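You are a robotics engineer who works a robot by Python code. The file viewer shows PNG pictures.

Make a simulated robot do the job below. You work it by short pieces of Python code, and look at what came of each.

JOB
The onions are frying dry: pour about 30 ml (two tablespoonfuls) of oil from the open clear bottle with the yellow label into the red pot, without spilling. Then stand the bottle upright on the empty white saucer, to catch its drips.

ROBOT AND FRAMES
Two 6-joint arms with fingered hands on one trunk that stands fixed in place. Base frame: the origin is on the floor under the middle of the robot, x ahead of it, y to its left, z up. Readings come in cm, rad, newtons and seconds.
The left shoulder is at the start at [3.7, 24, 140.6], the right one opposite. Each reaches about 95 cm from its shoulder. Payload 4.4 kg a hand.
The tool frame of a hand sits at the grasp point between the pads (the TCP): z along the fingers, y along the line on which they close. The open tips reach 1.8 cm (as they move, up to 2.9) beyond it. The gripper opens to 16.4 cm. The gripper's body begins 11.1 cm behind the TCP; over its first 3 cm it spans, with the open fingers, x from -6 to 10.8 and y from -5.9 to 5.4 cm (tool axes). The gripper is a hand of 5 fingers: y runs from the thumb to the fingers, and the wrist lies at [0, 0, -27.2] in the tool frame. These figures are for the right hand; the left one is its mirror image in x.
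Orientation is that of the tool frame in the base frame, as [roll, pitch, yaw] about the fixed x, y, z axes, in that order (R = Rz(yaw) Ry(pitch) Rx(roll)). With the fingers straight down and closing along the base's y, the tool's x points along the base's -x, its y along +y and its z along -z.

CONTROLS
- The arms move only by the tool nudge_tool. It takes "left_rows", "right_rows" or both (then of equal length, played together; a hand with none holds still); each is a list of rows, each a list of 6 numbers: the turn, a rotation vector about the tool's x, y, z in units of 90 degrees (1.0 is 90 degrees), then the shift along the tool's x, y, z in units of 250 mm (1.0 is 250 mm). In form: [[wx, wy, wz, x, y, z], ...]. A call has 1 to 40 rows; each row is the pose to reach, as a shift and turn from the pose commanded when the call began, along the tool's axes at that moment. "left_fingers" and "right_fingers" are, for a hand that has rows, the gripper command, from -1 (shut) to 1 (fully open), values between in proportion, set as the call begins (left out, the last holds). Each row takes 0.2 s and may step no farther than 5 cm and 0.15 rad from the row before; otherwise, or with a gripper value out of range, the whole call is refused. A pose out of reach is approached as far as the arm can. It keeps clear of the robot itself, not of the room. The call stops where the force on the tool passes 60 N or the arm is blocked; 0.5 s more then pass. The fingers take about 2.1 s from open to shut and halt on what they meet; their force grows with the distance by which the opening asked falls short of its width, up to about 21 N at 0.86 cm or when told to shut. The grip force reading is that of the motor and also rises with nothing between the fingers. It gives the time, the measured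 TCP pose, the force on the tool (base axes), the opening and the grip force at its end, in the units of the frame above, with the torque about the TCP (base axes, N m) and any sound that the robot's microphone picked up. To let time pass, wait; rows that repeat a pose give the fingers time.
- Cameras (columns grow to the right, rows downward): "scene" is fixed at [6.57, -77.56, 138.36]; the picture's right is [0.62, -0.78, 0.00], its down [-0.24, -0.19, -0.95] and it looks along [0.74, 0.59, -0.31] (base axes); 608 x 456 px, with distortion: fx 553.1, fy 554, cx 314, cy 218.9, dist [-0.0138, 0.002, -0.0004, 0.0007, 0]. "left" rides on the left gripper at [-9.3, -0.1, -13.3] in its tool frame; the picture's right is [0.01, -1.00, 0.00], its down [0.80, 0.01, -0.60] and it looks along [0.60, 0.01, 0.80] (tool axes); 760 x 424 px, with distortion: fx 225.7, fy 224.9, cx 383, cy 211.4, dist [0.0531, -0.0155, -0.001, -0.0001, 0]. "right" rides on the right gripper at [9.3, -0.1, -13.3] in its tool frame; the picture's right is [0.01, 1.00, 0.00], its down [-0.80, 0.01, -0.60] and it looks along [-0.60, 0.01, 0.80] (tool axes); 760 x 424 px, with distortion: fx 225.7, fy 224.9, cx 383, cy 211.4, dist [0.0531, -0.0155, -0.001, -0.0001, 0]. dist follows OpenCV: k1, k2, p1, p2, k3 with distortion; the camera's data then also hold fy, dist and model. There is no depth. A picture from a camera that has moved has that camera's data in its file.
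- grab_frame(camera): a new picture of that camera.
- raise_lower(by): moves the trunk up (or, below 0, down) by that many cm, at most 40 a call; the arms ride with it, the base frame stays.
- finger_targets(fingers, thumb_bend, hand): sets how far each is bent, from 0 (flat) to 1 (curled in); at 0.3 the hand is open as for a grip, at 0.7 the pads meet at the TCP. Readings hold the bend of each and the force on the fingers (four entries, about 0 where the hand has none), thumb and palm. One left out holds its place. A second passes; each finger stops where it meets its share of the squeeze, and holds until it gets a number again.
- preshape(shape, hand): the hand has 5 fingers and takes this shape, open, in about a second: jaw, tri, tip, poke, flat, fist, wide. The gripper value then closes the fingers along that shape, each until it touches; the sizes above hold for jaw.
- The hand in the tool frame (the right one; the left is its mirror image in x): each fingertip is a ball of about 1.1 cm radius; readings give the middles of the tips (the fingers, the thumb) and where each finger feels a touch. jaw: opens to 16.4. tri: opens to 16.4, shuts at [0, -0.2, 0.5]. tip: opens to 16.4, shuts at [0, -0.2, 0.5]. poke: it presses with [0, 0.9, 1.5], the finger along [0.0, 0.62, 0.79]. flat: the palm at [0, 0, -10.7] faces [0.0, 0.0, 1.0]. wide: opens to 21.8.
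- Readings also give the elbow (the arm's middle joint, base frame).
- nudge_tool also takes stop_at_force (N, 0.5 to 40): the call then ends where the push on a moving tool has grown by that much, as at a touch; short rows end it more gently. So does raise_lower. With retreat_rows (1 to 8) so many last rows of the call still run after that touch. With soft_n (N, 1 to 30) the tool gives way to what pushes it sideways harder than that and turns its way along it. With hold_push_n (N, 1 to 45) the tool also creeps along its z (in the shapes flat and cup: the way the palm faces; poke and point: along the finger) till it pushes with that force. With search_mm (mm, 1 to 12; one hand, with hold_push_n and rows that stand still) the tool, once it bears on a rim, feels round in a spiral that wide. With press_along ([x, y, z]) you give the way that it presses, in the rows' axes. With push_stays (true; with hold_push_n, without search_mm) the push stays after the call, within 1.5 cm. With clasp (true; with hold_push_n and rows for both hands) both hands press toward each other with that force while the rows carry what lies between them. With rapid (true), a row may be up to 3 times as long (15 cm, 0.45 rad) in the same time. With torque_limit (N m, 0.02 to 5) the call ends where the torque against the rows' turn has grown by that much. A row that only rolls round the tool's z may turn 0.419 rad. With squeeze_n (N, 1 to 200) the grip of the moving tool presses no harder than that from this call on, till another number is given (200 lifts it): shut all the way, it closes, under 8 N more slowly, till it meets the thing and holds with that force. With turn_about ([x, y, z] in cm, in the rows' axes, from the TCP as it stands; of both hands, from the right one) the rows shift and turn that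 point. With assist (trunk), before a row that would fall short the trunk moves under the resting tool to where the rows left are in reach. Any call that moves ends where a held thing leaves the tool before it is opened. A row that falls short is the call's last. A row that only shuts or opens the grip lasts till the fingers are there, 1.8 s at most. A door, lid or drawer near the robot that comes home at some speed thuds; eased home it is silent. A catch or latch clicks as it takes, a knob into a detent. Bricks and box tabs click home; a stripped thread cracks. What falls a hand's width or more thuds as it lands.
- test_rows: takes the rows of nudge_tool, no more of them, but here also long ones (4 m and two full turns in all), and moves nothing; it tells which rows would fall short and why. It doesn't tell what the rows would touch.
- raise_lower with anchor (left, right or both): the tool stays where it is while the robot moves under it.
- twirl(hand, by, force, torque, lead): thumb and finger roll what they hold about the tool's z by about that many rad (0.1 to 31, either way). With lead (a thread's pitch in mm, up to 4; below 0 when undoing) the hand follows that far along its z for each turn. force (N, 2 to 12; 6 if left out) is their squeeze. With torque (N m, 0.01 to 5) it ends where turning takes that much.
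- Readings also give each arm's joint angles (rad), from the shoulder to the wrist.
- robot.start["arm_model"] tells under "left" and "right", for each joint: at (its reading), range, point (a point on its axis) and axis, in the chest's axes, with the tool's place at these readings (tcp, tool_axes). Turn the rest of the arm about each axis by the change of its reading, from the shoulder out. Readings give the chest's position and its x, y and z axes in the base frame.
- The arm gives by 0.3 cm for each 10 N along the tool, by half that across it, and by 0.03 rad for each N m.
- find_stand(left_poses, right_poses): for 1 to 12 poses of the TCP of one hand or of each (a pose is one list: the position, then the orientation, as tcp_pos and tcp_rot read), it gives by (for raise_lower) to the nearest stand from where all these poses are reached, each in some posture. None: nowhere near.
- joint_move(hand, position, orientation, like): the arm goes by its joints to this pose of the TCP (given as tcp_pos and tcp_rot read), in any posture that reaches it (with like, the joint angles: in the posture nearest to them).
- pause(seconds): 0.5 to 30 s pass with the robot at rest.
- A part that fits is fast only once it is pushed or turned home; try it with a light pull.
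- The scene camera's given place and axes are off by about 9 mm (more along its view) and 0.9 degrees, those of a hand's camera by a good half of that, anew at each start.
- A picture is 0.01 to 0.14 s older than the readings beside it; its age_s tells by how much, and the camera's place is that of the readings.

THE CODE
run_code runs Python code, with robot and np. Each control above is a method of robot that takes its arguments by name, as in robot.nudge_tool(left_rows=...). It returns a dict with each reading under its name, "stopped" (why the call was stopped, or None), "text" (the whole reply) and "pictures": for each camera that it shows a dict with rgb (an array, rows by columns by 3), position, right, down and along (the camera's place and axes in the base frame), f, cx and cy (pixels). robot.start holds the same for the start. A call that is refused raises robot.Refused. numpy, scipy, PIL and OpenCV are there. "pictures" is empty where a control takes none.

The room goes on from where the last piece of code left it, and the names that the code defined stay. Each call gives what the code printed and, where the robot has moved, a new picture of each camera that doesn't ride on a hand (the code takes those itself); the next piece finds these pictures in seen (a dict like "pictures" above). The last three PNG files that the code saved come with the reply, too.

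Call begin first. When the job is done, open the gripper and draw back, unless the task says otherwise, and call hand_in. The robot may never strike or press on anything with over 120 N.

Request:
begin()

```text
The code runs in /workdir/runs/start0.
clock: 0.0
left_tcp_pos: [65.39, 24.08, 101.66]
left_tcp_rot: [3.139, -0.003, -3.14]
left_ft_force: [-0.3, -1.1, -0.3]
left_torque: [0.01, 0.02, 0.03]
left_width: 16.39
left_finger_force: 0.1
left_shape: jaw
left_bend: [0.3, 0.3]
left_finger forces: [0.1, 0.1, 0.0, 0.0, 0.0, 0.0]
left_fingertips: [[-4.28, 9.32, 0.59], [-1.44, 9.34, 0.62], [1.41, 9.28, 0.56], [4.25, 9.35, 0.63], [-0.11, -9.69, 0.37]]
left_joint angles: [0.892, 0.244, 0.0, 1.049, 0.281, -1.909, 1.714]
left_elbow: [33.18, 27.69, 121.0]
right_tcp_pos: [31.53, -37.56, 130.8]
right_tcp_rot: [-3.14, -0.001, -3.139]
right_ft_force: [0.0, -0.5, -0.1]
right_torque: [0.01, -0.01, -0.01]
right_width: 16.38
right_finger_force: 0.0
right_shape: jaw
right_bend: [0.3, 0.3]
right_finger forces: [0.0, 0.1, 0.1, 0.0, 0.0, 0.0]
right_fingertips: [[4.28, 9.29, 0.67], [1.42, 9.25, 0.68], [-1.43, 9.3, 0.76], [-4.26, 9.33, 0.67], [-0.01, -9.56, 0.41]]
right_joint angles: [0.374, 2.023, 0.0, 2.218, 2.149, -1.588, -0.892]
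right_elbow: [3.66, -55.68, 156.16]
trunk travel left (down, up): [-65.0, 9.2]
chest position: [0.8, -0.11, 139.71]
chest axes: [[1.0, -0.0002, -0.0075], [0.0002, 1.0, 0.0016], [0.0075, -0.0016, 1.0]]
at 0 s; pictures: scene
```

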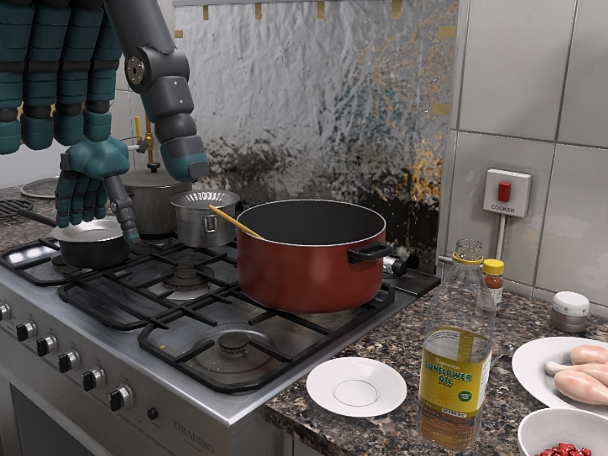

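```python
from PIL import Image
import cv2
print(robot.start.keys())
print(robot.start['arm_model'])
def save(p,name,scale=1,crop=None):
    im=Image.fromarray(p['rgb'])
    if crop: im=im.crop(crop)
    if scale!=1: im=im.resize((int(im.width*scale),int(im.height*scale)),Image.LANCZOS)
    im.save(name)
P={}
for c in ['scene','left','right']:
    r=robot.grab_frame(camera=c)
    p=r['pictures'][c]; P[c]=p
    print(c,{k:v for k,v in p.items() if k!='rgb'})
    save(p,c+'.png',2)
```

```text
dict_keys(['stopped', 'text', 'clock', 'left_tcp_pos', 'left_tcp_rot', 'left_ft_force', 'left_torque', 'left_width', 'left_finger_force', 'left_shape', 'left_bend', 'left_finger forces', 'left_fingertips', 'left_joint angles', 'left_elbow', 'right_tcp_pos', 'right_tcp_rot', 'right_ft_force', 'right_torque', 'right_width', 'right_finger_force', 'right_shape', 'right_bend', 'right_finger forces', 'right_fingertips', 'right_joint angles', 'right_elbow', 'trunk travel left (down, up)', 'chest position', 'chest axes', 'pictures', 'arm_model'])
{'left': {'at': [0.89204, 0.24435, 0.0, 1.04947, 0.28152, -1.90939, 1.71374], 'range': [[-1.15192, 2.96706], [-0.40143, 2.56563], [0.0, 0.0], [0.03491, 2.51327], [-2.86234, 2.86234], [-2.00713, 2.00713], [-3.00197, 3.00197]], 'point': [[1.2, 17.26, 0.09], [2.85, 24.23, 0.84], [11.13, 25.62, -5.64], [32.38, 28.16, -18.46], [43.22, 27.47, -17.65], [63.85, 24.51, -10.02], [63.92, 24.5, -15.52]], 'axis': [[0.0017, -0.9558, -0.294], [0.6236, -0.2288, 0.7475], [0.0, 0.0, 0.0], [-0.0418, -0.9646, -0.2604], [-0.9296, 0.1331, -0.3438], [-0.1419, -0.9899, 0.0005], [-0.0122, 0.0022, 0.9999]], 'slides': [False, False, False, False, False, False, False], 'tcp': [64.18, 24.45, -37.22], 'tool_axes': [[-0.9999, -0.0005, -0.0122], [-0.0005, 1.0, -0.0022], [0.0122,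 -0.0022, -0.9999]]}, 'right': {'at': [0.37315, 2.02371, 0.0, 2.21814, 2.14815, -1.58877, -0.89134], 'range': [[-1.15192, 2.96706], [-0.40143, 2.56563], [0.0, 0.0], [0.03491, 2.51327], [-2.86234, 2.86234], [-2.00713, 2.00713], [-3.00197, 3.00197]], 'point': [[1.2, -16.82, 0.14], [1.98, -23.98, 0.29], [1.36, -33.54, 4.84], [2.79, -55.52, 16.54], [12.49, -50.96, 18.5], [29.71, -36.97, 19.02], [29.78, -37.0, 13.52]], 'axis': [[-0.0017, -0.9549, 0.297], [-0.9292, -0.1083, -0.3533], [0.0, 0.0, 0.0], [-0.365, 0.4188, 0.8315], [0.7762, 0.6301, 0.0234], [0.63, -0.7765, 0.0112], [0.0112, -0.0052, -0.9999]], 'slides': [False, False, False, False, False, False, False], 'tcp': [30.02, -37.12, -8.18], 'tool_axes': [[-0.9999, -0.0023, -0.0112], [-0.0022, 1.0, -0.0053], [0.0112, -0.0052, -0.9999]]}}
scene {'position': array([  6.57, -77.56, 138.36]), 'right': array([ 0.622, -0.783,  0.   ]), 'down': array([-0.241 , -0.1915, -0.9514]), 'along': array([ 0.745 ,  0.5918, -0.3078]), 'f': 553.1, 'cx': 314.0, 'cy': 218.9, 'fy': 554.0, 'dist': array([-0.0138,  0.002 , -0.0004,  0.0007,  0.    ]), 'model': 'radial', 'age_s': 0.062}
left {'position': array([ 74.75,  24.03, 114.77]), 'right': array([-1.190e-02, -9.999e-01, -9.000e-04]), 'down': array([-0.7994,  0.009 ,  0.6007]), 'along': array([-0.6007,  0.0078, -0.7995]), 'f': 225.7, 'cx': 383.0, 'cy': 211.4, 'fy': 224.9, 'dist': array([ 0.0531, -0.0155, -0.001 , -0.0001,  0.    ]), 'model': 'radial', 'age_s': 0.035}
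right {'position': array([ 22.27, -37.72, 144.31]), 'right': array([-0.0135,  0.9999, -0.0019]), 'down': array([0.8016, 0.0119, 0.5976]), 'along': array([ 0.5976,  0.0065, -0.8017]), 'f': 225.7, 'cx': 383.0, 'cy': 211.4, 'fy': 224.9, 'dist': array([ 0.0531, -0.0155, -0.001 , -0.0001,  0.    ]), 'model': 'radial', 'age_s': 0.035}
at 0 s; pictures: scene.png, left.png, right.png
```

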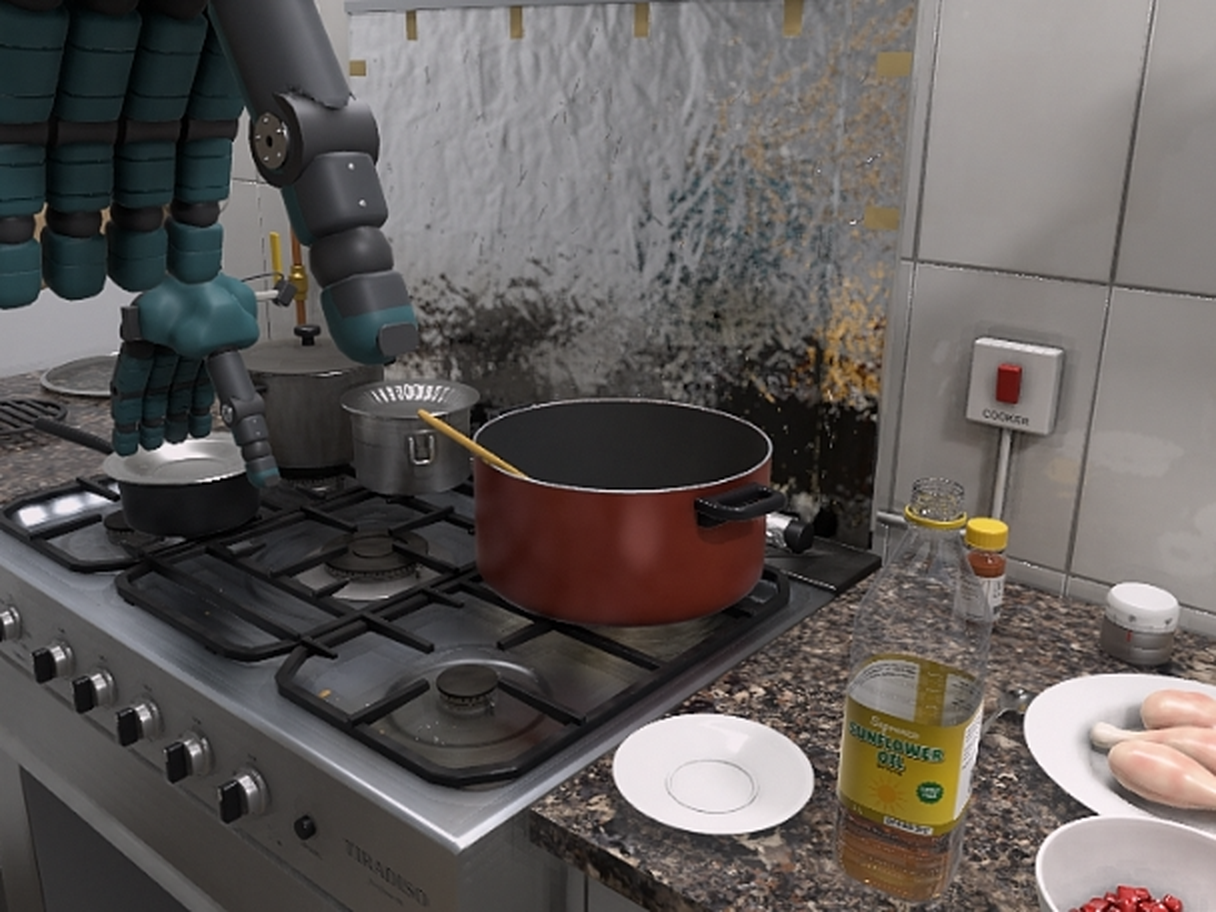

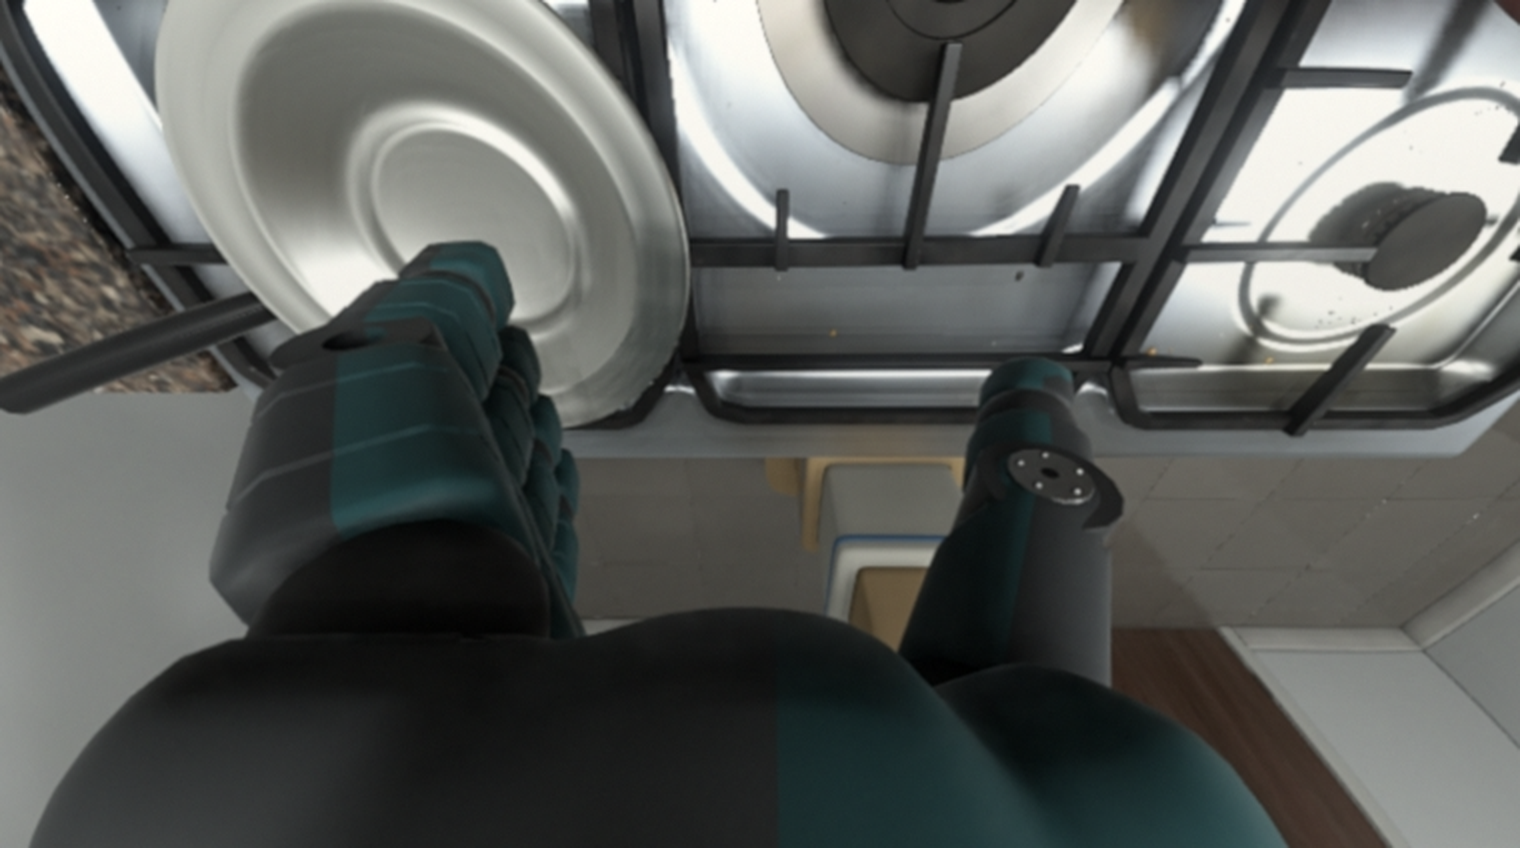

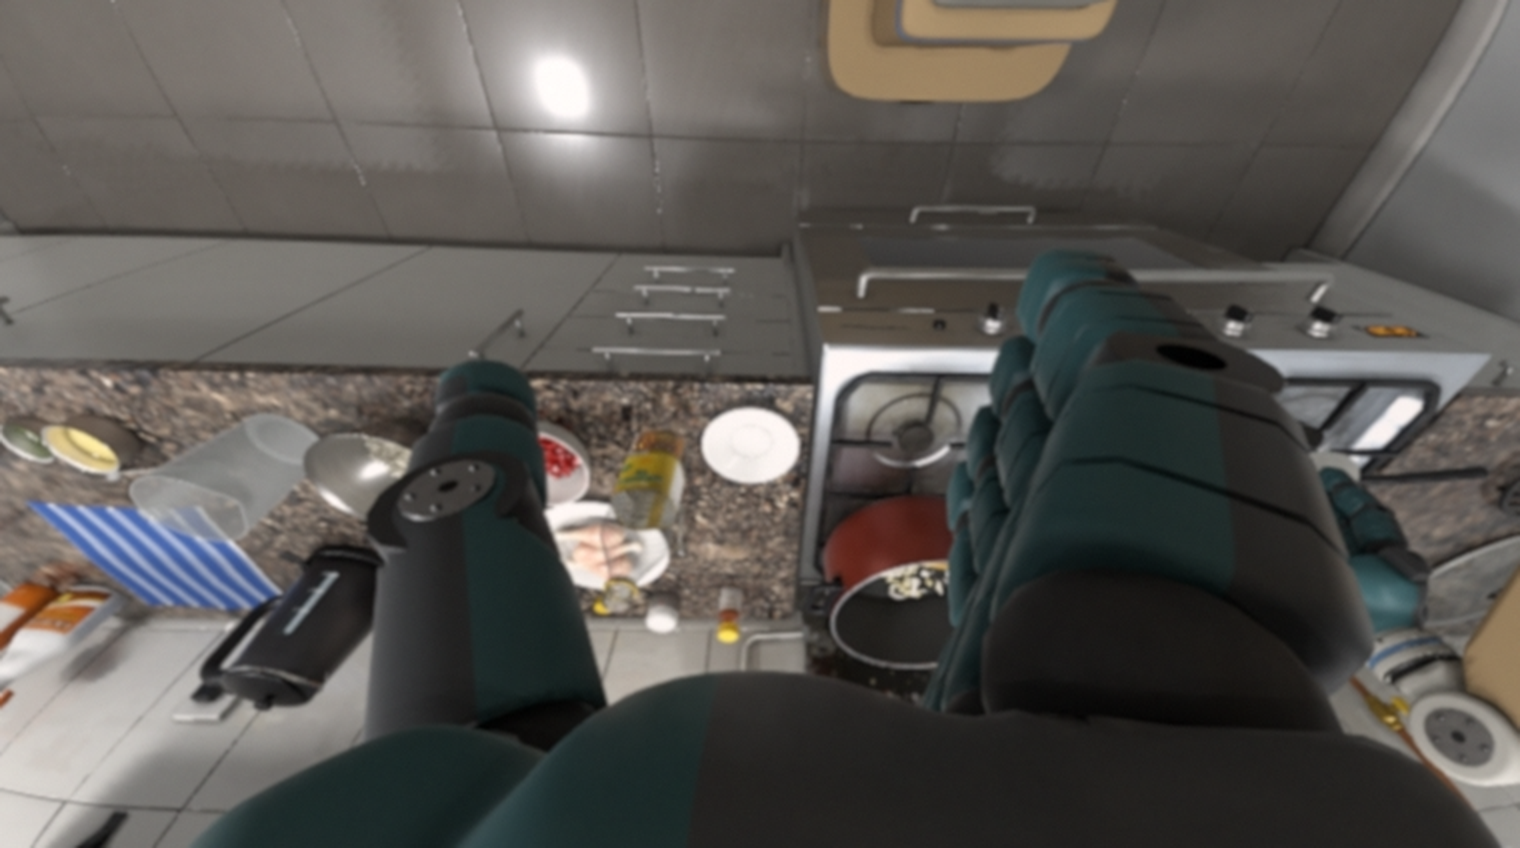

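```python
from scipy.spatial.transform import Rotation as Rot
def Kof(p): return np.array([[p['f'],0,p['cx']],[0,p.get('fy',p['f']),p['cy']],[0,0,1.]])
def Rc(p): return np.array([p['right'],p['down'],p['along']]).T
def ray(p,u,v):
    x=cv2.undistortPoints(np.array([[[u,v]]],float),Kof(p),np.array(p['dist'],float))[0,0]
    d=Rc(p)@np.array([x[0],x[1],1.]); return np.array(p['position'],float),d/np.linalg.norm(d)
def proj(p,X):
    X=np.atleast_2d(X).astype(float)
    Y=(X-p['position'])@Rc(p)
    uv,_=cv2.projectPoints(Y,np.zeros(3),np.zeros(3),Kof(p),np.array(p['dist'],float))
    return uv[:,0]
def onz(p,u,v,z):
    o,d=ray(p,u,v); return o+d*(z-o[2])/d[2]
def tri(*obs):
    A=np.zeros((3,3));b=np.zeros(3);rs=[]
    for p,u,v in obs:
        o,d=ray(p,u,v);M=np.eye(3)-np.outer(d,d);A+=M;b+=M@o;rs.append((o,M))
    X=np.linalg.solve(A,b);return X,[round(float(np.linalg.norm(M@(X-o))),2) for o,M in rs]
np.set_printoptions(precision=2,suppress=True)
def zoom(p,name,box,s=6,grid=20,pts=None,rot=False):
    im=np.array(Image.fromarray(p['rgb']).crop(box).resize((int((box[2]-box[0])*s),int((box[3]-box[1])*s)),Image.BICUBIC)).copy()
    if grid:
        for u in range((box[0]//grid+1)*grid,box[2],grid):
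            x=int((u-box[0]+.5)*s);cv2.line(im,(x,0),(x,10),(0,255,255),1);cv2.putText(im,str(u),(x-12,22),0,.4,(0,255,255),1)
        for v in range((box[1]//grid+1)*grid,box[3],grid):
            y=int((v-box[1]+.5)*s);cv2.line(im,(0,y),(10,y),(0,255,255),1);cv2.putText(im,str(v),(12,y+4),0,.4,(0,255,255),1)
    if pts is not None:
        for u,v in pts:
            cv2.circle(im,(int((u-box[0]+.5)*s),int((v-box[1]+.5)*s)),2,(255,0,255),-1)
    Image.fromarray(im).save(name)
zoom(P['scene'],'a.png',(400,226,530,456),5)
zoom(P['right'],'b.png',(260,180,490,350),5)
print(tri((P['scene'],356.5,386),(P['right'],375.5,222)))
print(tri((P['scene'],469,244),(P['right'],305,302)))
print(tri((P['scene'],493.5,263),(P['right'],364,317)))
print(tri((P['scene'],571,300),(P['right'],330.5,309)))
```

```text
(array([ 65.68, -39.28,  90.4 ]), [0.75, 0.75])
(array([ 67.14, -53.7 , 115.88]), [0.89, 0.89])
(array([105.44, -43.61,  98.45]), [0.94, 0.94])
(array([108.6 , -57.54,  93.59]), [0.87, 0.87])
at 0 s; pictures: a.png, b.png
```

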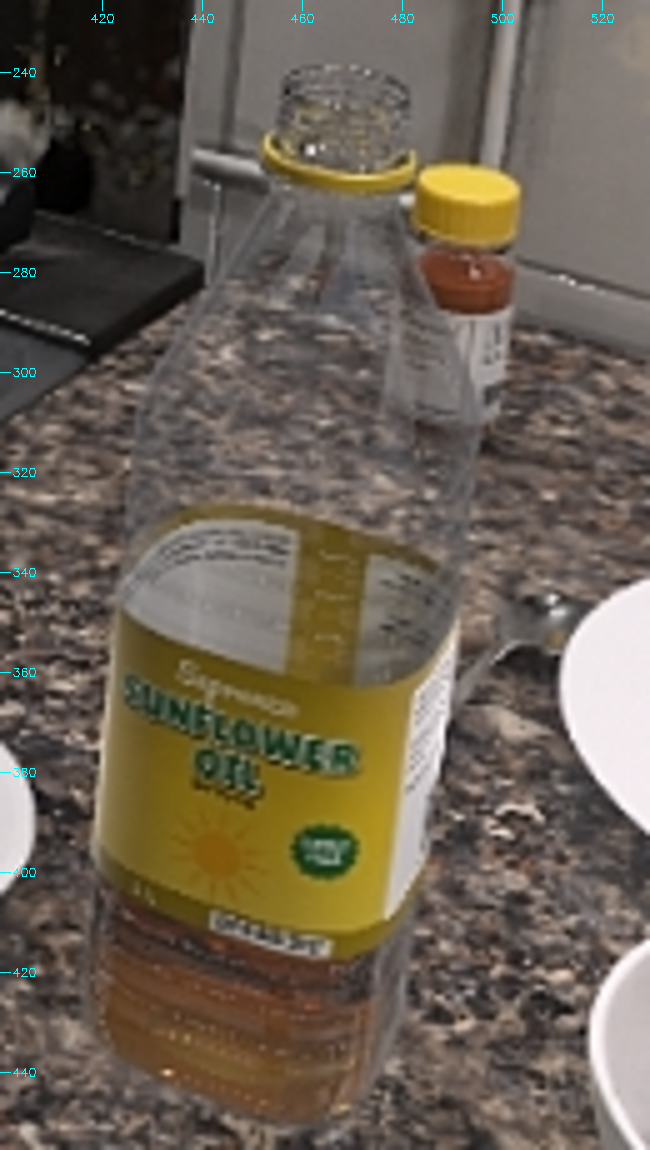

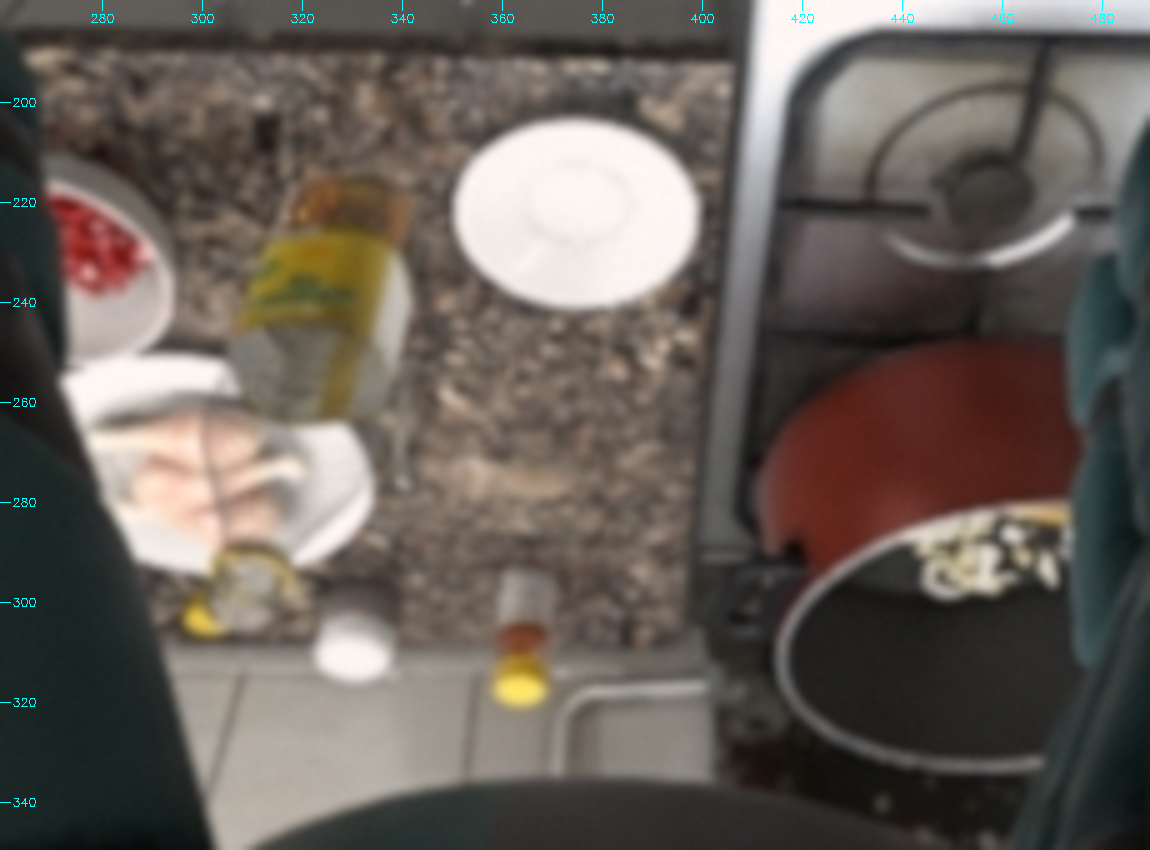

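```python
for s in [1,3,3]:
    r=robot.pause(seconds=s); print(r['right_ft_force'],r['right_torque'],r['left_ft_force'],r['left_torque'])
print(r['text'])
zoom(P['scene'],'a.png',(200,180,420,330),5)
```

```text
[-0.3, 0.7, 0.2] [-0.01, 0.0, 0.01] [0.5, 0.3, -0.6] [-0.01, -0.01, -0.01]
[-0.3, 0.8, 0.2] [0.01, 0.01, 0.02] [0.1, -0.5, -0.2] [0.01, 0.01, 0.01]
[0.2, -0.6, 0.1] [0.04, 0.0, -0.02] [0.9, -0.1, 0.1] [0.0, 0.01, 0.0]
clock: 7.0
left_tcp_pos: [65.35, 24.09, 101.7]
left_tcp_rot: [3.139, -0.003, -3.14]
left_ft_force: [0.9, -0.1, 0.1]
left_mean force: [0.02, -0.07, 0.0]
left_torque: [0.0, 0.01, 0.0]
left_width: 16.39
left_finger_force: 0.0
left_shape: jaw
left_bend: [0.3, 0.3]
left_finger forces: [0.1, 0.0, 0.0, 0.0, 0.0, 0.0]
left_fingertips: [[-4.28, 9.32, 0.59], [-1.44, 9.34, 0.62], [1.41, 9.28, 0.56], [4.25, 9.35, 0.63], [-0.11, -9.69, 0.37]]
left_joint angles: [0.892, 0.244, 0.0, 1.051, 0.281, -1.911, 1.714]
left_elbow: [33.15, 28.0, 121.13]
right_tcp_pos: [31.53, -37.6, 130.78]
right_tcp_rot: [-3.14, -0.003, -3.139]
right_ft_force: [0.2, -0.6, 0.1]
right_mean force: [-0.04, 0.02, -0.02]
right_torque: [0.04, 0.0, -0.02]
right_width: 16.38
right_finger_force: 0.0
right_shape: jaw
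right_bend: [0.3, 0.3]
right_finger forces: [0.0, 0.1, 0.1, 0.0, 0.0, 0.0]
right_fingertips: [[4.28, 9.29, 0.67], [1.42, 9.25, 0.68], [-1.43, 9.3, 0.76], [-4.26, 9.33, 0.67], [-0.01, -9.56, 0.41]]
right_joint angles: [0.372, 2.025, 0.0, 2.217, 2.149, -1.588, -0.894]
right_elbow: [3.76, -56.0, 156.1]
trunk travel left (down, up): [-65.0, 9.2]
chest position: [0.8, -0.12, 139.71]
chest axes: [[1.0, 0.0, -0.0075], [0.0, 1.0, 0.0017], [0.0075, -0.0017, 1.0]]
at 7 s; pictures: scene, a.png
```

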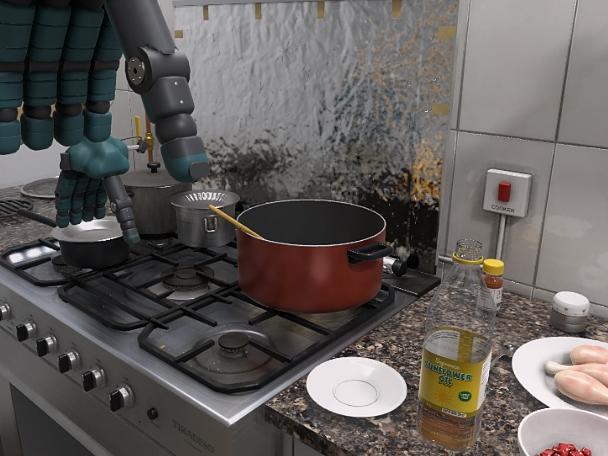

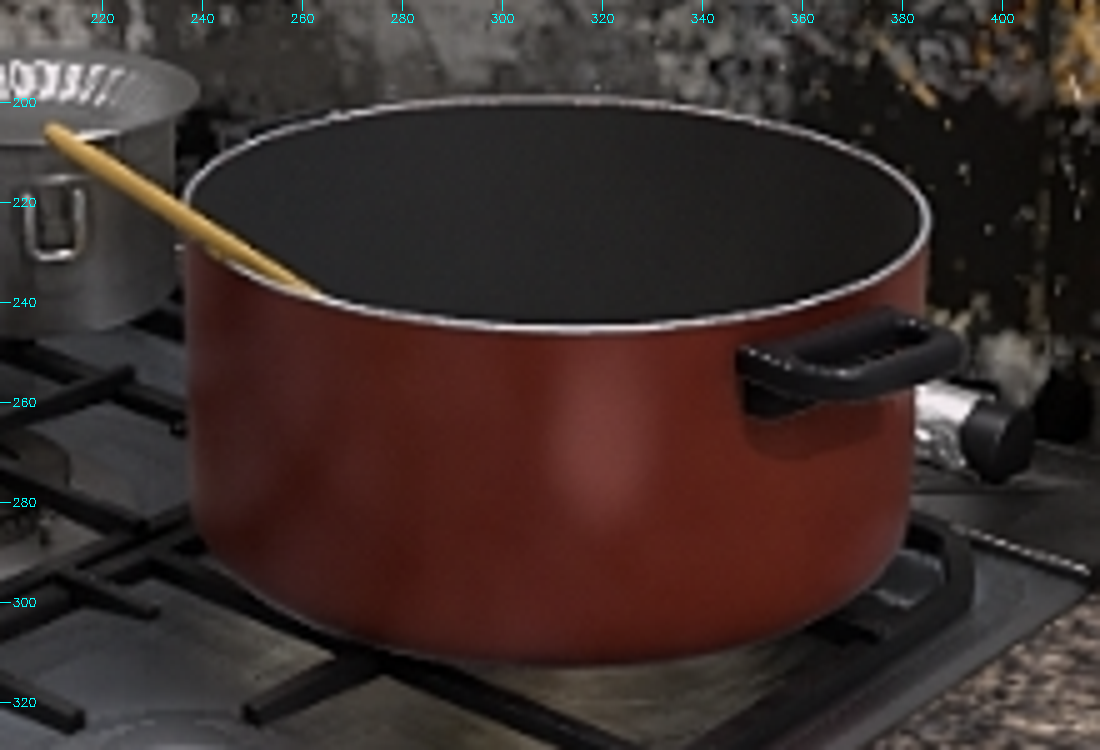

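```python
from scipy.optimize import least_squares
def z2p(box,s,pts): return [(box[0]+x/s-.5,box[1]+y/s-.5) for x,y in pts]
rimS=z2p((200,180),5,[(185,200),(250,138),(400,104),(550,97),(700,110),(850,150),(928,220),(880,275),(750,315),(600,329),(450,322),(330,300)])
rimR=z2p((260,180),5,[(780,650),(800,600),(870,545),(950,515),(1040,503),(800,700),(870,748),(960,767),(1030,765)])
def fitcircle(obs,x0):
    def f(x):
        return np.array([np.linalg.norm(onz(p,u,v,x[2])[:2]-x[:2])-x[3] for p,pts in obs for u,v in pts])
    s=least_squares(f,x0);return s.x,np.std(s.fun)
print(fitcircle([(P['scene'],rimS),(P['right'],rimR)],[85,-15,108,13]))
for z in [104,106,108,110]:
    for p,pts in [(P['scene'],rimS),(P['right'],rimR)]:
        Q=np.array([onz(p,u,v,z)[:2] for u,v in pts])
        s=least_squares(lambda x:np.linalg.norm(Q-x[:2],axis=1)-x[2],[85,-15,13]);print(z,s.x,np.std(s.fun).round(2))
def rpy(R): return Rot.from_matrix(R).as_euler('xyz').tolist()
def Rm(e): return Rot.from_euler('xyz',e).as_matrix()
def Rside(yaw=0,pitch=0,tilt=0):
    R0=np.array([[0,0,1],[0,-1,0],[1,0,0]],float).T
    return Rot.from_euler('z',yaw,degrees=True).as_matrix()@Rot.from_euler('y',pitch,degrees=True).as_matrix()@R0@Rot.from_euler('z',-tilt,degrees=True).as_matrix()
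print(Rside(),Rside(0,0,80))
for pos,R in [([50,-53,120],Rside(0,10)),([67,-53,103],Rside(0,0)),([67,-53,103],Rside(-20,0)),([67,-39,103],Rside(0,0)),([85,-33,118],Rside(0,0,85)),([78,-33,118],Rside(-25,0,85))]:
    print(pos,robot.find_stand(right_poses=[list(pos)+rpy(R)])['text'])
```

```text
(array([ 92.3 ,  -9.47, 103.01,  15.73]), np.float64(0.865618485141334))
104 [ 89.05 -10.89  14.92] 0.42
104 [ 91.5  -10.7   15.52] 0.18
106 [ 84.25 -14.77  14.05] 0.4
106 [ 88.06 -12.04  14.75] 0.17
108 [ 79.45 -18.65  13.18] 0.37
108 [ 84.63 -13.38  13.98] 0.16
110 [ 74.64 -22.53  12.31] 0.35
110 [ 81.19 -14.72  13.21] 0.15
[[ 0.  0.  1.]
 [ 0. -1.  0.]
 [ 1.  0.  0.]] [[ 0.    0.    1.  ]
 [ 0.98 -0.17  0.  ]
 [ 0.17  0.98  0.  ]]
[50, -53, 120] by: None
solution.py:74: UserWarning: Gimbal lock detected. Setting third angle to zero since it is not possible to uniquely determine all angles.
[67, -53, 103] by: -10.0
[67, -53, 103] by: -10.0
[67, -39, 103] by: 0.0
[85, -33, 118] by: -20.0
[78, -33, 118] by: 0.0
at 7 s; pictures: scene
```

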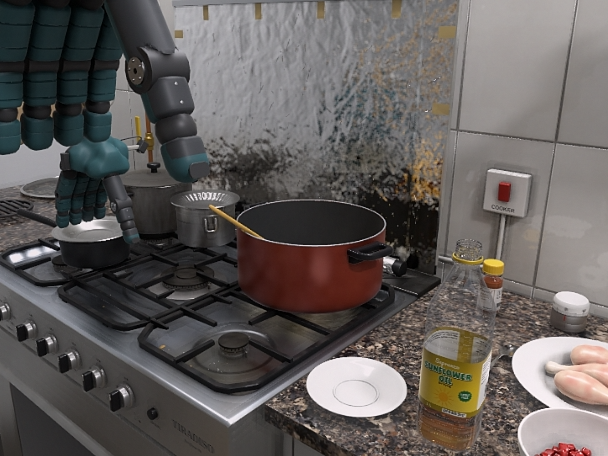

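```python
import warnings; warnings.filterwarnings('ignore')
AM=robot.start['arm_model']
last=robot.pause(seconds=0.5)
def fk(hand,q,pts=False):
    m=AM[hand];R=np.eye(3);t=np.zeros(3);Ps=[]
    for i in range(7):
        p=np.array(m['point'][i]);Ps.append(R@p+t)
        if i==2: continue
        a=np.array(m['axis'][i]);a=a/np.linalg.norm(a)
        Ri=Rot.from_rotvec(a*(q[i]-m['at'][i])).as_matrix()
        t=t+R@(p-Ri@p);R=R@Ri
    A=np.array(m['tool_axes']).T
    if pts: return R@np.array(m['tcp'])+t,R@A,Ps
    return R@np.array(m['tcp'])+t,R@A
def chest(r): return np.array(r['chest position']),np.array(r['chest axes']).T
cp,cR=chest(last)
for h in ['left','right']:
    p,R=fk(h,last[h+'_joint angles']);print(cR@p+cp,last[h+'_tcp_pos'],rpy(cR@R))
def ik(hand,pos,R,q0,dz=0,ch=None):
    c_p,c_R=ch if ch is not None else chest(last)
    c_p=c_p+[0,0,dz]
    rg=np.array(AM[hand]['range']);idx=[0,1,3,4,5,6]
    def full(x): q=np.zeros(7);q[idx]=x;return q
    def f(x):
        p,Rr=fk(hand,full(x));return np.r_[c_R@p+c_p-pos,20*Rot.from_matrix(c_R@Rr@R.T).as_rotvec()]
    x0=np.clip(np.array(q0)[idx],rg[idx,0]+1e-3,rg[idx,1]-1e-3)
    s=least_squares(f,x0,bounds=(rg[idx,0],rg[idx,1]))
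    q=full(s.x);_,_,Ps=fk(hand,q,True)
    return q,np.linalg.norm(s.fun),c_R@Ps[3]+c_p
def allik(hand,pos,R,dz=0,n=25):
    rg=np.array(AM[hand]['range']);out=[]
    rs=np.random.RandomState(0)
    for k in range(n):
        q,e,el=ik(hand,np.array(pos,float),R,rs.uniform(rg[:,0],rg[:,1]),dz)
        if e<.2 and not any(np.abs(q-o[0]).max()<.05 for o in out): out.append((q,el))
    return out
for dz in [0,-10,-20]:
  print('dz',dz)
  for pos,R in [([52,-53,104],Rside(0,0)),([67,-53,104],Rside(0,0)),([67,-53,104],Rside(-20,0)),([66,-39,104],Rside(0,0)),([85,-31,116],Rside(0,0,85)),([78,-28,116],Rside(-25,0,85))]:
    print(pos,[(q,el) for q,el in allik('right',pos,R,dz,12)])
```

```text
[ 64.68  24.38 102.09] [65.35, 24.09, 101.7] [-3.1415182177621146, 0.004533573416312997, -3.141307977832801]
[ 30.77 -37.24 131.25] [31.53, -37.6, 130.78] [-3.138388900481689, 0.0032708274246744384, -3.138385397721536]
dz 0
[52, -53, 104] [(array([-0.32,  0.77,  0.  ,  1.61, -2.61, -0.29, -1.33]), array([ -5.7 , -48.62, 115.22])), (array([-0.32,  0.77,  0.  ,  1.61,  0.53,  0.29,  1.81]), array([ -5.69, -48.62, 115.22]))]
[67, -53, 104] [(array([ 0.11,  0.65,  0.  ,  1.21, -0.15,  0.26,  2.36]), array([  8.98, -45.37, 112.19]))]
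[67, -53, 104] [(array([ 0.11,  0.48,  0.  ,  1.37, -1.32, -0.3 , -2.9 ]), array([  9.21, -40.37, 109.03])), (array([0.11, 0.48, 0.  , 1.37, 1.82, 0.3 , 0.24]), array([  9.21, -40.36, 109.03]))]
[66, -39, 104] [(array([ 0.03,  0.39,  0.  ,  1.53, -2.86, -0.01, -1.46]), array([  6.18, -37.5 , 107.18])), (array([ 0.03,  0.39,  0.  ,  1.53, -0.15,  0.01,  2.12]), array([  6.2 , -37.6 , 107.23])), (array([ 0.03,  0.39,  0.  ,  1.53,  2.86, -0.01, -0.9 ]), array([  6.2 , -37.62, 107.23])), (array([ 0.03,  0.39,  0.  ,  1.54, -1.32,  0.  , -3.  ]), array([  6.17, -37.63, 107.23]))]
[85, -31, 116] [(array([ 0.58,  0.29,  0.  ,  1.17, -0.03, -0.18,  0.41]), array([ 25.13, -31.97, 113.4 ]))]
[78, -28, 116] [(array([ 0.49, -0.03,  0.  ,  1.39, -1.17, -0.65,  1.18]), array([ 21.52, -21.48, 109.87]))]
dz -10
[52, -53, 104] [(array([-0.42,  1.06,  0.  ,  1.87, -1.63, -0.29, -2.06]), array([ -6.45, -54.74, 113.77])), (array([-0.42,  1.06,  0.  ,  1.87,  1.51,  0.29,  1.08]), array([ -6.46, -54.73, 113.75]))]
[67, -53, 104] [(array([ 0.07,  0.81,  0.  ,  1.5 , -1.12,  0.03, -2.78]), array([  7.22, -49.72, 105.73])), (array([ 0.07,  0.81,  0.  ,  1.5 ,  2.01, -0.03,  0.37]), array([  7.22, -49.71, 105.72]))]
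[67, -53, 104] [(array([ 0.1 ,  0.61,  0.  ,  1.64, -0.62, -0.45,  2.77]), array([  8.76, -44.32, 101.36])), (array([ 0.11,  0.61,  0.  ,  1.64,  2.53,  0.45, -0.37]), array([  8.76, -44.31, 101.35]))]
[66, -39, 104] [(array([ 0.04,  0.51,  0.  ,  1.8 ,  0.03, -0.26,  2.06]), array([  6.46, -41.47,  99.14]))]
[85, -31, 116] [(array([ 0.64,  0.36,  0.  ,  1.36,  0.08, -0.43,  0.36]), array([ 26.85, -33.7 , 105.51]))]
[78, -28, 116] [(array([ 0.58,  0.  ,  0.  ,  1.56, -0.89, -0.81,  0.86]), array([ 24.34, -21.97, 101.72]))]
dz -20
[52, -53, 104] [(array([-0.64,  1.66,  0.  ,  2.04, -1.17, -0.68, -2.04]), array([ -1.26, -59.35, 122.86])), (array([-0.63,  1.65,  0.  ,  2.04,  1.97,  0.68,  1.1 ]), array([ -1.29, -59.36, 122.82]))]
[67, -53, 104] [(array([ 0.07,  1.02,  0.  ,  1.68, -2.86,  0.17, -0.83]), array([  7.13, -54.15, 101.53])), (array([ 0.07,  1.02,  0.  ,  1.68,  0.28, -0.17,  2.32]), array([  7.12, -54.15, 101.52]))]
[67, -53, 104] [(array([ 0.16,  0.79,  0.  ,  1.83, -0.29, -0.66,  2.6 ]), array([ 10.16, -48.88,  95.62])), (array([ 0.16,  0.78,  0.  ,  1.83,  2.85,  0.66, -0.54]), array([ 10.17, -48.87,  95.61]))]
[66, -39, 104] [(array([ 0.11,  0.69,  0.  ,  1.98,  0.08, -0.51,  2.19]), array([  8.81, -46.45,  93.01]))]
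[85, -31, 116] [(array([ 0.76,  0.43,  0.  ,  1.45,  0.15, -0.64,  0.36]), array([ 29.83, -35.22,  99.42]))]
[78, -28, 116] [(array([ 0.73,  0.06,  0.  ,  1.65, -0.72, -1.  ,  0.68]), array([ 28.67, -23.  ,  95.4 ]))]
at 8 s; pictures: scene
```

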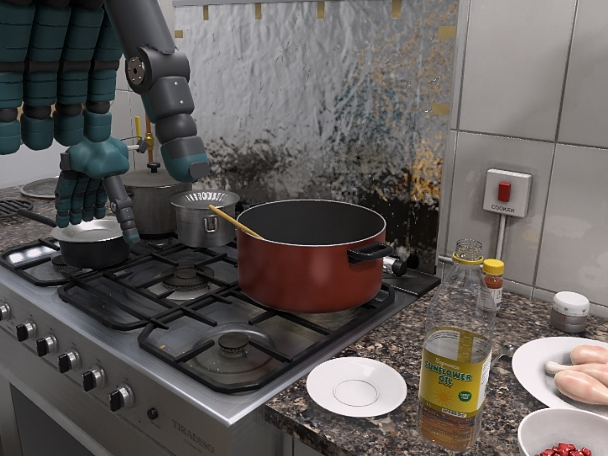

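```python
def upd(r):
    global last
    last=r
    return r
def pose(h,r=None):
    r=r or last
    return np.array(r[h+'_tcp_pos'],float),Rm(r[h+'_tcp_rot'])
def mkrows(h,pos,R=None,step=3.0,rstep=0.1,n=None,ease=True):
    p0,R0=pose(h)
    if R is None: R=R0
    d=R0.T@(np.array(pos,float)-p0);w=Rot.from_matrix(R0.T@R).as_rotvec()
    k=1.5 if ease else 1
    if n is None: n=int(max(2,np.ceil(k*np.linalg.norm(d)/step),np.ceil(k*np.linalg.norm(w)/rstep)))
    n=min(n,40)
    s=np.arange(1,n+1)/n
    if ease: s=3*s**2-2*s**3
    return [list(np.r_[w*a/(np.pi/2),d*a/25]) for a in s]
def brief(r,h):
    print(h,'t',r['clock'],'stop',r['stopped'],'pos',r[h+'_tcp_pos'],'rot',r[h+'_tcp_rot'],'q',r[h+'_joint angles'],'F',r[h+'_ft_force'],'w',r[h+'_width'])
    for l in r['text'].split('\n'):
        if ':' not in l or l.split(':')[0] not in r: print('  >>',l)
    for k in r:
        if 'sound' in k or 'heard' in k: print('  >>',k,r[k])
def goto(h,pos,R=None,step=3.0,rstep=0.1,n=None,test=True,**kw):
    rows=mkrows(h,pos,R,step,rstep,n)
    if test:
        t=robot.test_rows(**{h+'_rows':rows})
        print('test:',t['text'][:300])
    r=upd(robot.nudge_tool(**{h+'_rows':rows},**kw));brief(r,h);return r
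def grab(c):
    return robot.grab_frame(camera=c)['pictures'][c]
V={'r0':P['right'],'s0':P['scene']}
goto('left',[62,24,125])
goto('right',[52,-45,132])
V['r1']=grab('right');V['l1']=grab('left');V['s1']=grab('scene')
save(V['r1'],'a.png',2);save(V['l1'],'b.png',2)
```

```text
test: left hand would fall short: row 4, 5, 6, 7, 8, 9, 10, 11, 12 (row 4: joint 5 at its end (1 is at the shoulder); short by 1.3 cm and 0.0 rad; no clear posture reaches the last pose from here; it does with the tool turned by [-0.367, -0.367, 0.0] rad about the base axes; with assist the robot looks fo
left t 8.9 stop None pos [64.64, 24.1, 106.31] rot [3.139, -0.003, -3.14] q [0.922, 0.269, 0.0, 1.14, 0.314, -2.028, 1.74] F [-0.1, 0.3, 0.2] w 16.39
test: right hand would fall short: row 5, 6, 7, 8, 9, 10, 11 (row 5: joint 2 at its end (1 is at the shoulder); short by 1.1 cm and 0.0 rad; no clear posture reaches the last pose from here; it does with the tool turned by [0.367, -0.367, 0.0] rad about the base axes; with assist the robot looks for a pla
right t 10.4 stop None pos [39.05, -40.77, 131.41] rot [3.135, 0.004, -3.136] q [-0.086, 2.527, 0.0, 1.922, 2.484, -1.196, -1.389] F [-0.1, 0.0, 0.0] w 16.38
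at 10 s; pictures: scene, a.png, b.png
```

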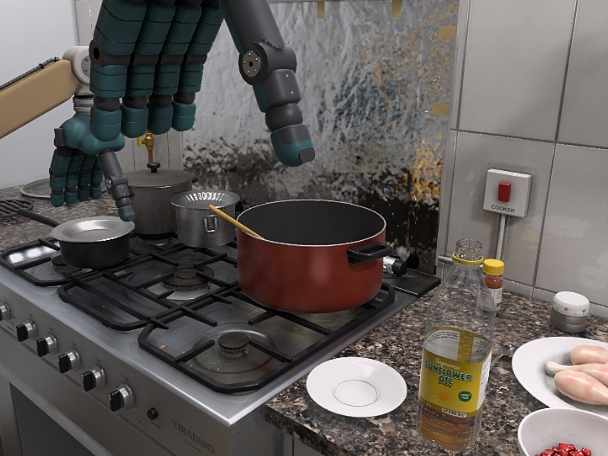

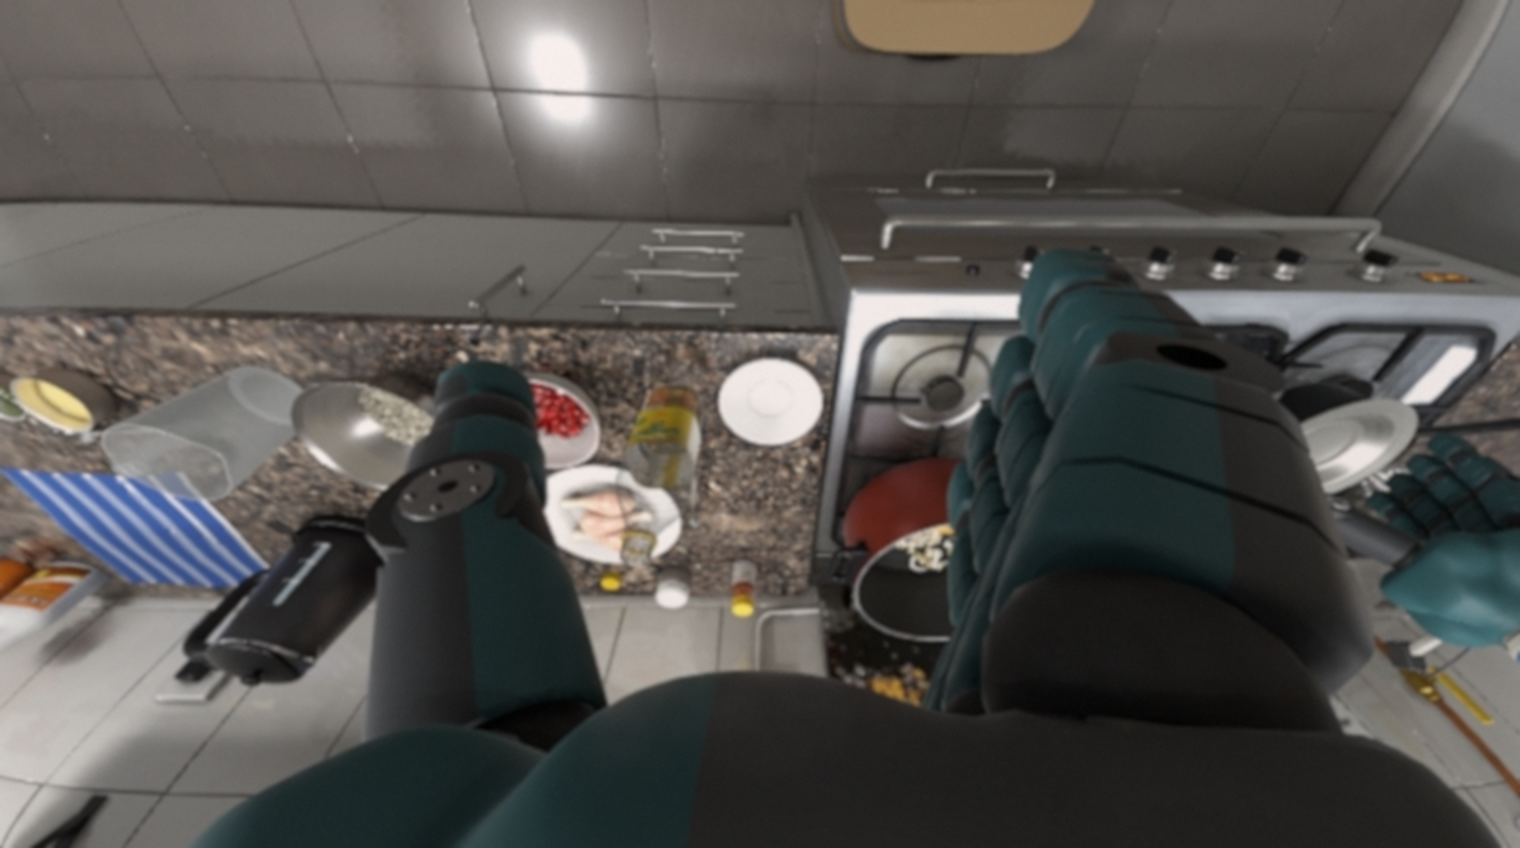

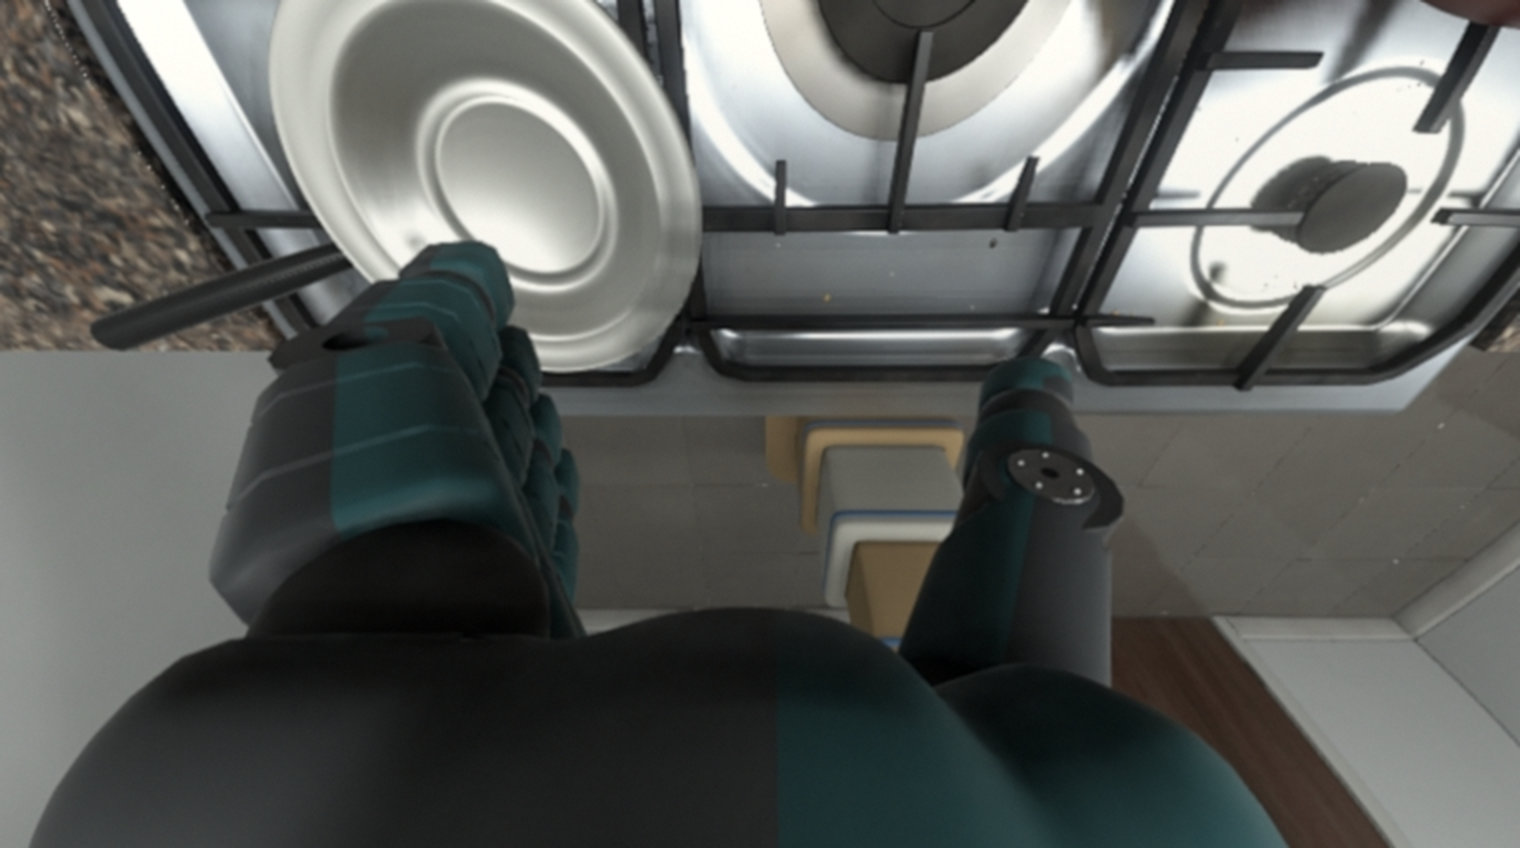

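```python
def Lside(yaw=0,pitch=0,roll=0):
    R0=np.array([[0,0,-1],[0,1,0],[1,0,0]],float).T
    return Rot.from_euler('z',yaw,degrees=True).as_matrix()@Rot.from_euler('y',pitch,degrees=True).as_matrix()@R0@Rot.from_euler('z',roll,degrees=True).as_matrix()
def simpath(h,wps,q=None,dz=0,n=6,start=None,show=True):
    q=np.array(last[h+'_joint angles']) if q is None else np.array(q)
    p0,R0=pose(h) if start is None else start
    for pos,R in wps:
        pos=np.array(pos,float);w=Rot.from_matrix(R0.T@R).as_rotvec()
        for s in np.arange(1,n+1)/n:
            p=p0+(pos-p0)*s;Rr=R0@Rot.from_rotvec(w*s).as_matrix()
            q,e,el=ik(h,p,Rr,q,dz)
            if show: print(p,q,round(e,2),el)
        p0,R0=pos,R
        if show: print('-')
    return q
def goto(h,pos,R=None,step=3.0,rstep=0.1,n=None,force=False,**kw):
    rows=mkrows(h,pos,R,step,rstep,n)
    t=robot.test_rows(**{h+'_rows':rows})
    if 'short' in t['text'] and not force:
        raise RuntimeError(t['text'])
    r=upd(robot.nudge_tool(**{h+'_rows':rows},**kw));brief(r,h);return r
print(robot.test_rows(left_rows=mkrows('left',[66,24,125],Lside(-10,45)))['text'])
simpath('left',[([66,24,125],Lside(-10,45)),([68,12,130],Lside(-35,20))])
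for pos,R in [([55,-45,125],Rside(0,20)),([50,-45,125],Rside(0,30)),([55,-45,130],Rside(0,20))]:
    print(pos,allik('right',pos,R,0,15))
```

```text
left hand would fall short: row 3, 4 (row 3: joint 5 at its end (1 is at the shoulder); short by 1.5 cm and 0.052 rad; another posture of the arm reaches the last pose; with assist the robot looks for a place from which the rows are in reach)
left fingertips at the last pose, as now bent (base frame): [[70.7, 32.8, 127.7], [68.7, 33.1, 125.7], [66.8, 33.5, 123.7], [64.8, 33.8, 121.6], [64.2, 14.6, 124.9]]
[ 64.94  24.06 109.53] [ 0.88  0.29  0.    1.3   0.34 -2.01  1.74] 0.36 [ 32.9   29.48 121.05]
[ 65.15  24.05 112.62] [ 0.83  0.31  0.    1.48  0.36 -2.01  1.76] 0.11 [ 31.94  30.66 120.05]
[ 65.37  24.04 115.72] [ 0.8   0.34  0.    1.62  0.39 -1.98  1.77] 0.0 [ 31.14  31.93 119.43]
[ 65.58  24.02 118.81] [ 0.77  0.37  0.    1.74  0.43 -1.93  1.78] 0.0 [ 30.35  33.38 119.03]
[ 65.79  24.01 121.91] [ 0.74  0.42  0.    1.84  0.47 -1.87  1.79] 0.0 [ 29.55  34.98 118.81]
[ 66.  24. 125.] [ 0.72  0.46  0.    1.93  0.5  -1.78  1.8 ] 0.0 [ 28.69  36.7  118.74]
-
[ 66.33  22.   125.83] [ 0.69  0.46  0.    1.95  0.54 -1.7   1.77] 0.0 [ 28.15  36.69 118.12]
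[ 66.67  20.   126.67] [ 0.67  0.45  0.    1.97  0.58 -1.61  1.73] 0.0 [ 27.63  36.58 117.5 ]
[ 67.   18.  127.5] [ 0.65  0.44  0.    1.98  0.62 -1.52  1.69] 0.0 [ 27.15  36.36 116.89]
[ 67.33  16.   128.33] [ 0.64  0.42  0.    1.97  0.67 -1.43  1.63] 0.0 [ 26.75  35.99 116.31]
[ 67.67  14.   129.17] [ 0.63  0.4   0.    1.96  0.71 -1.34  1.55] 0.0 [ 26.44  35.49 115.78]
[ 68.  12. 130.] [ 0.62  0.38  0.    1.93  0.77 -1.26  1.47] 0.0 [ 26.26  34.85 115.32]
-
[55, -45, 125] []
[50, -45, 125] []
[55, -45, 130] []
at 10 s; pictures: scene
```

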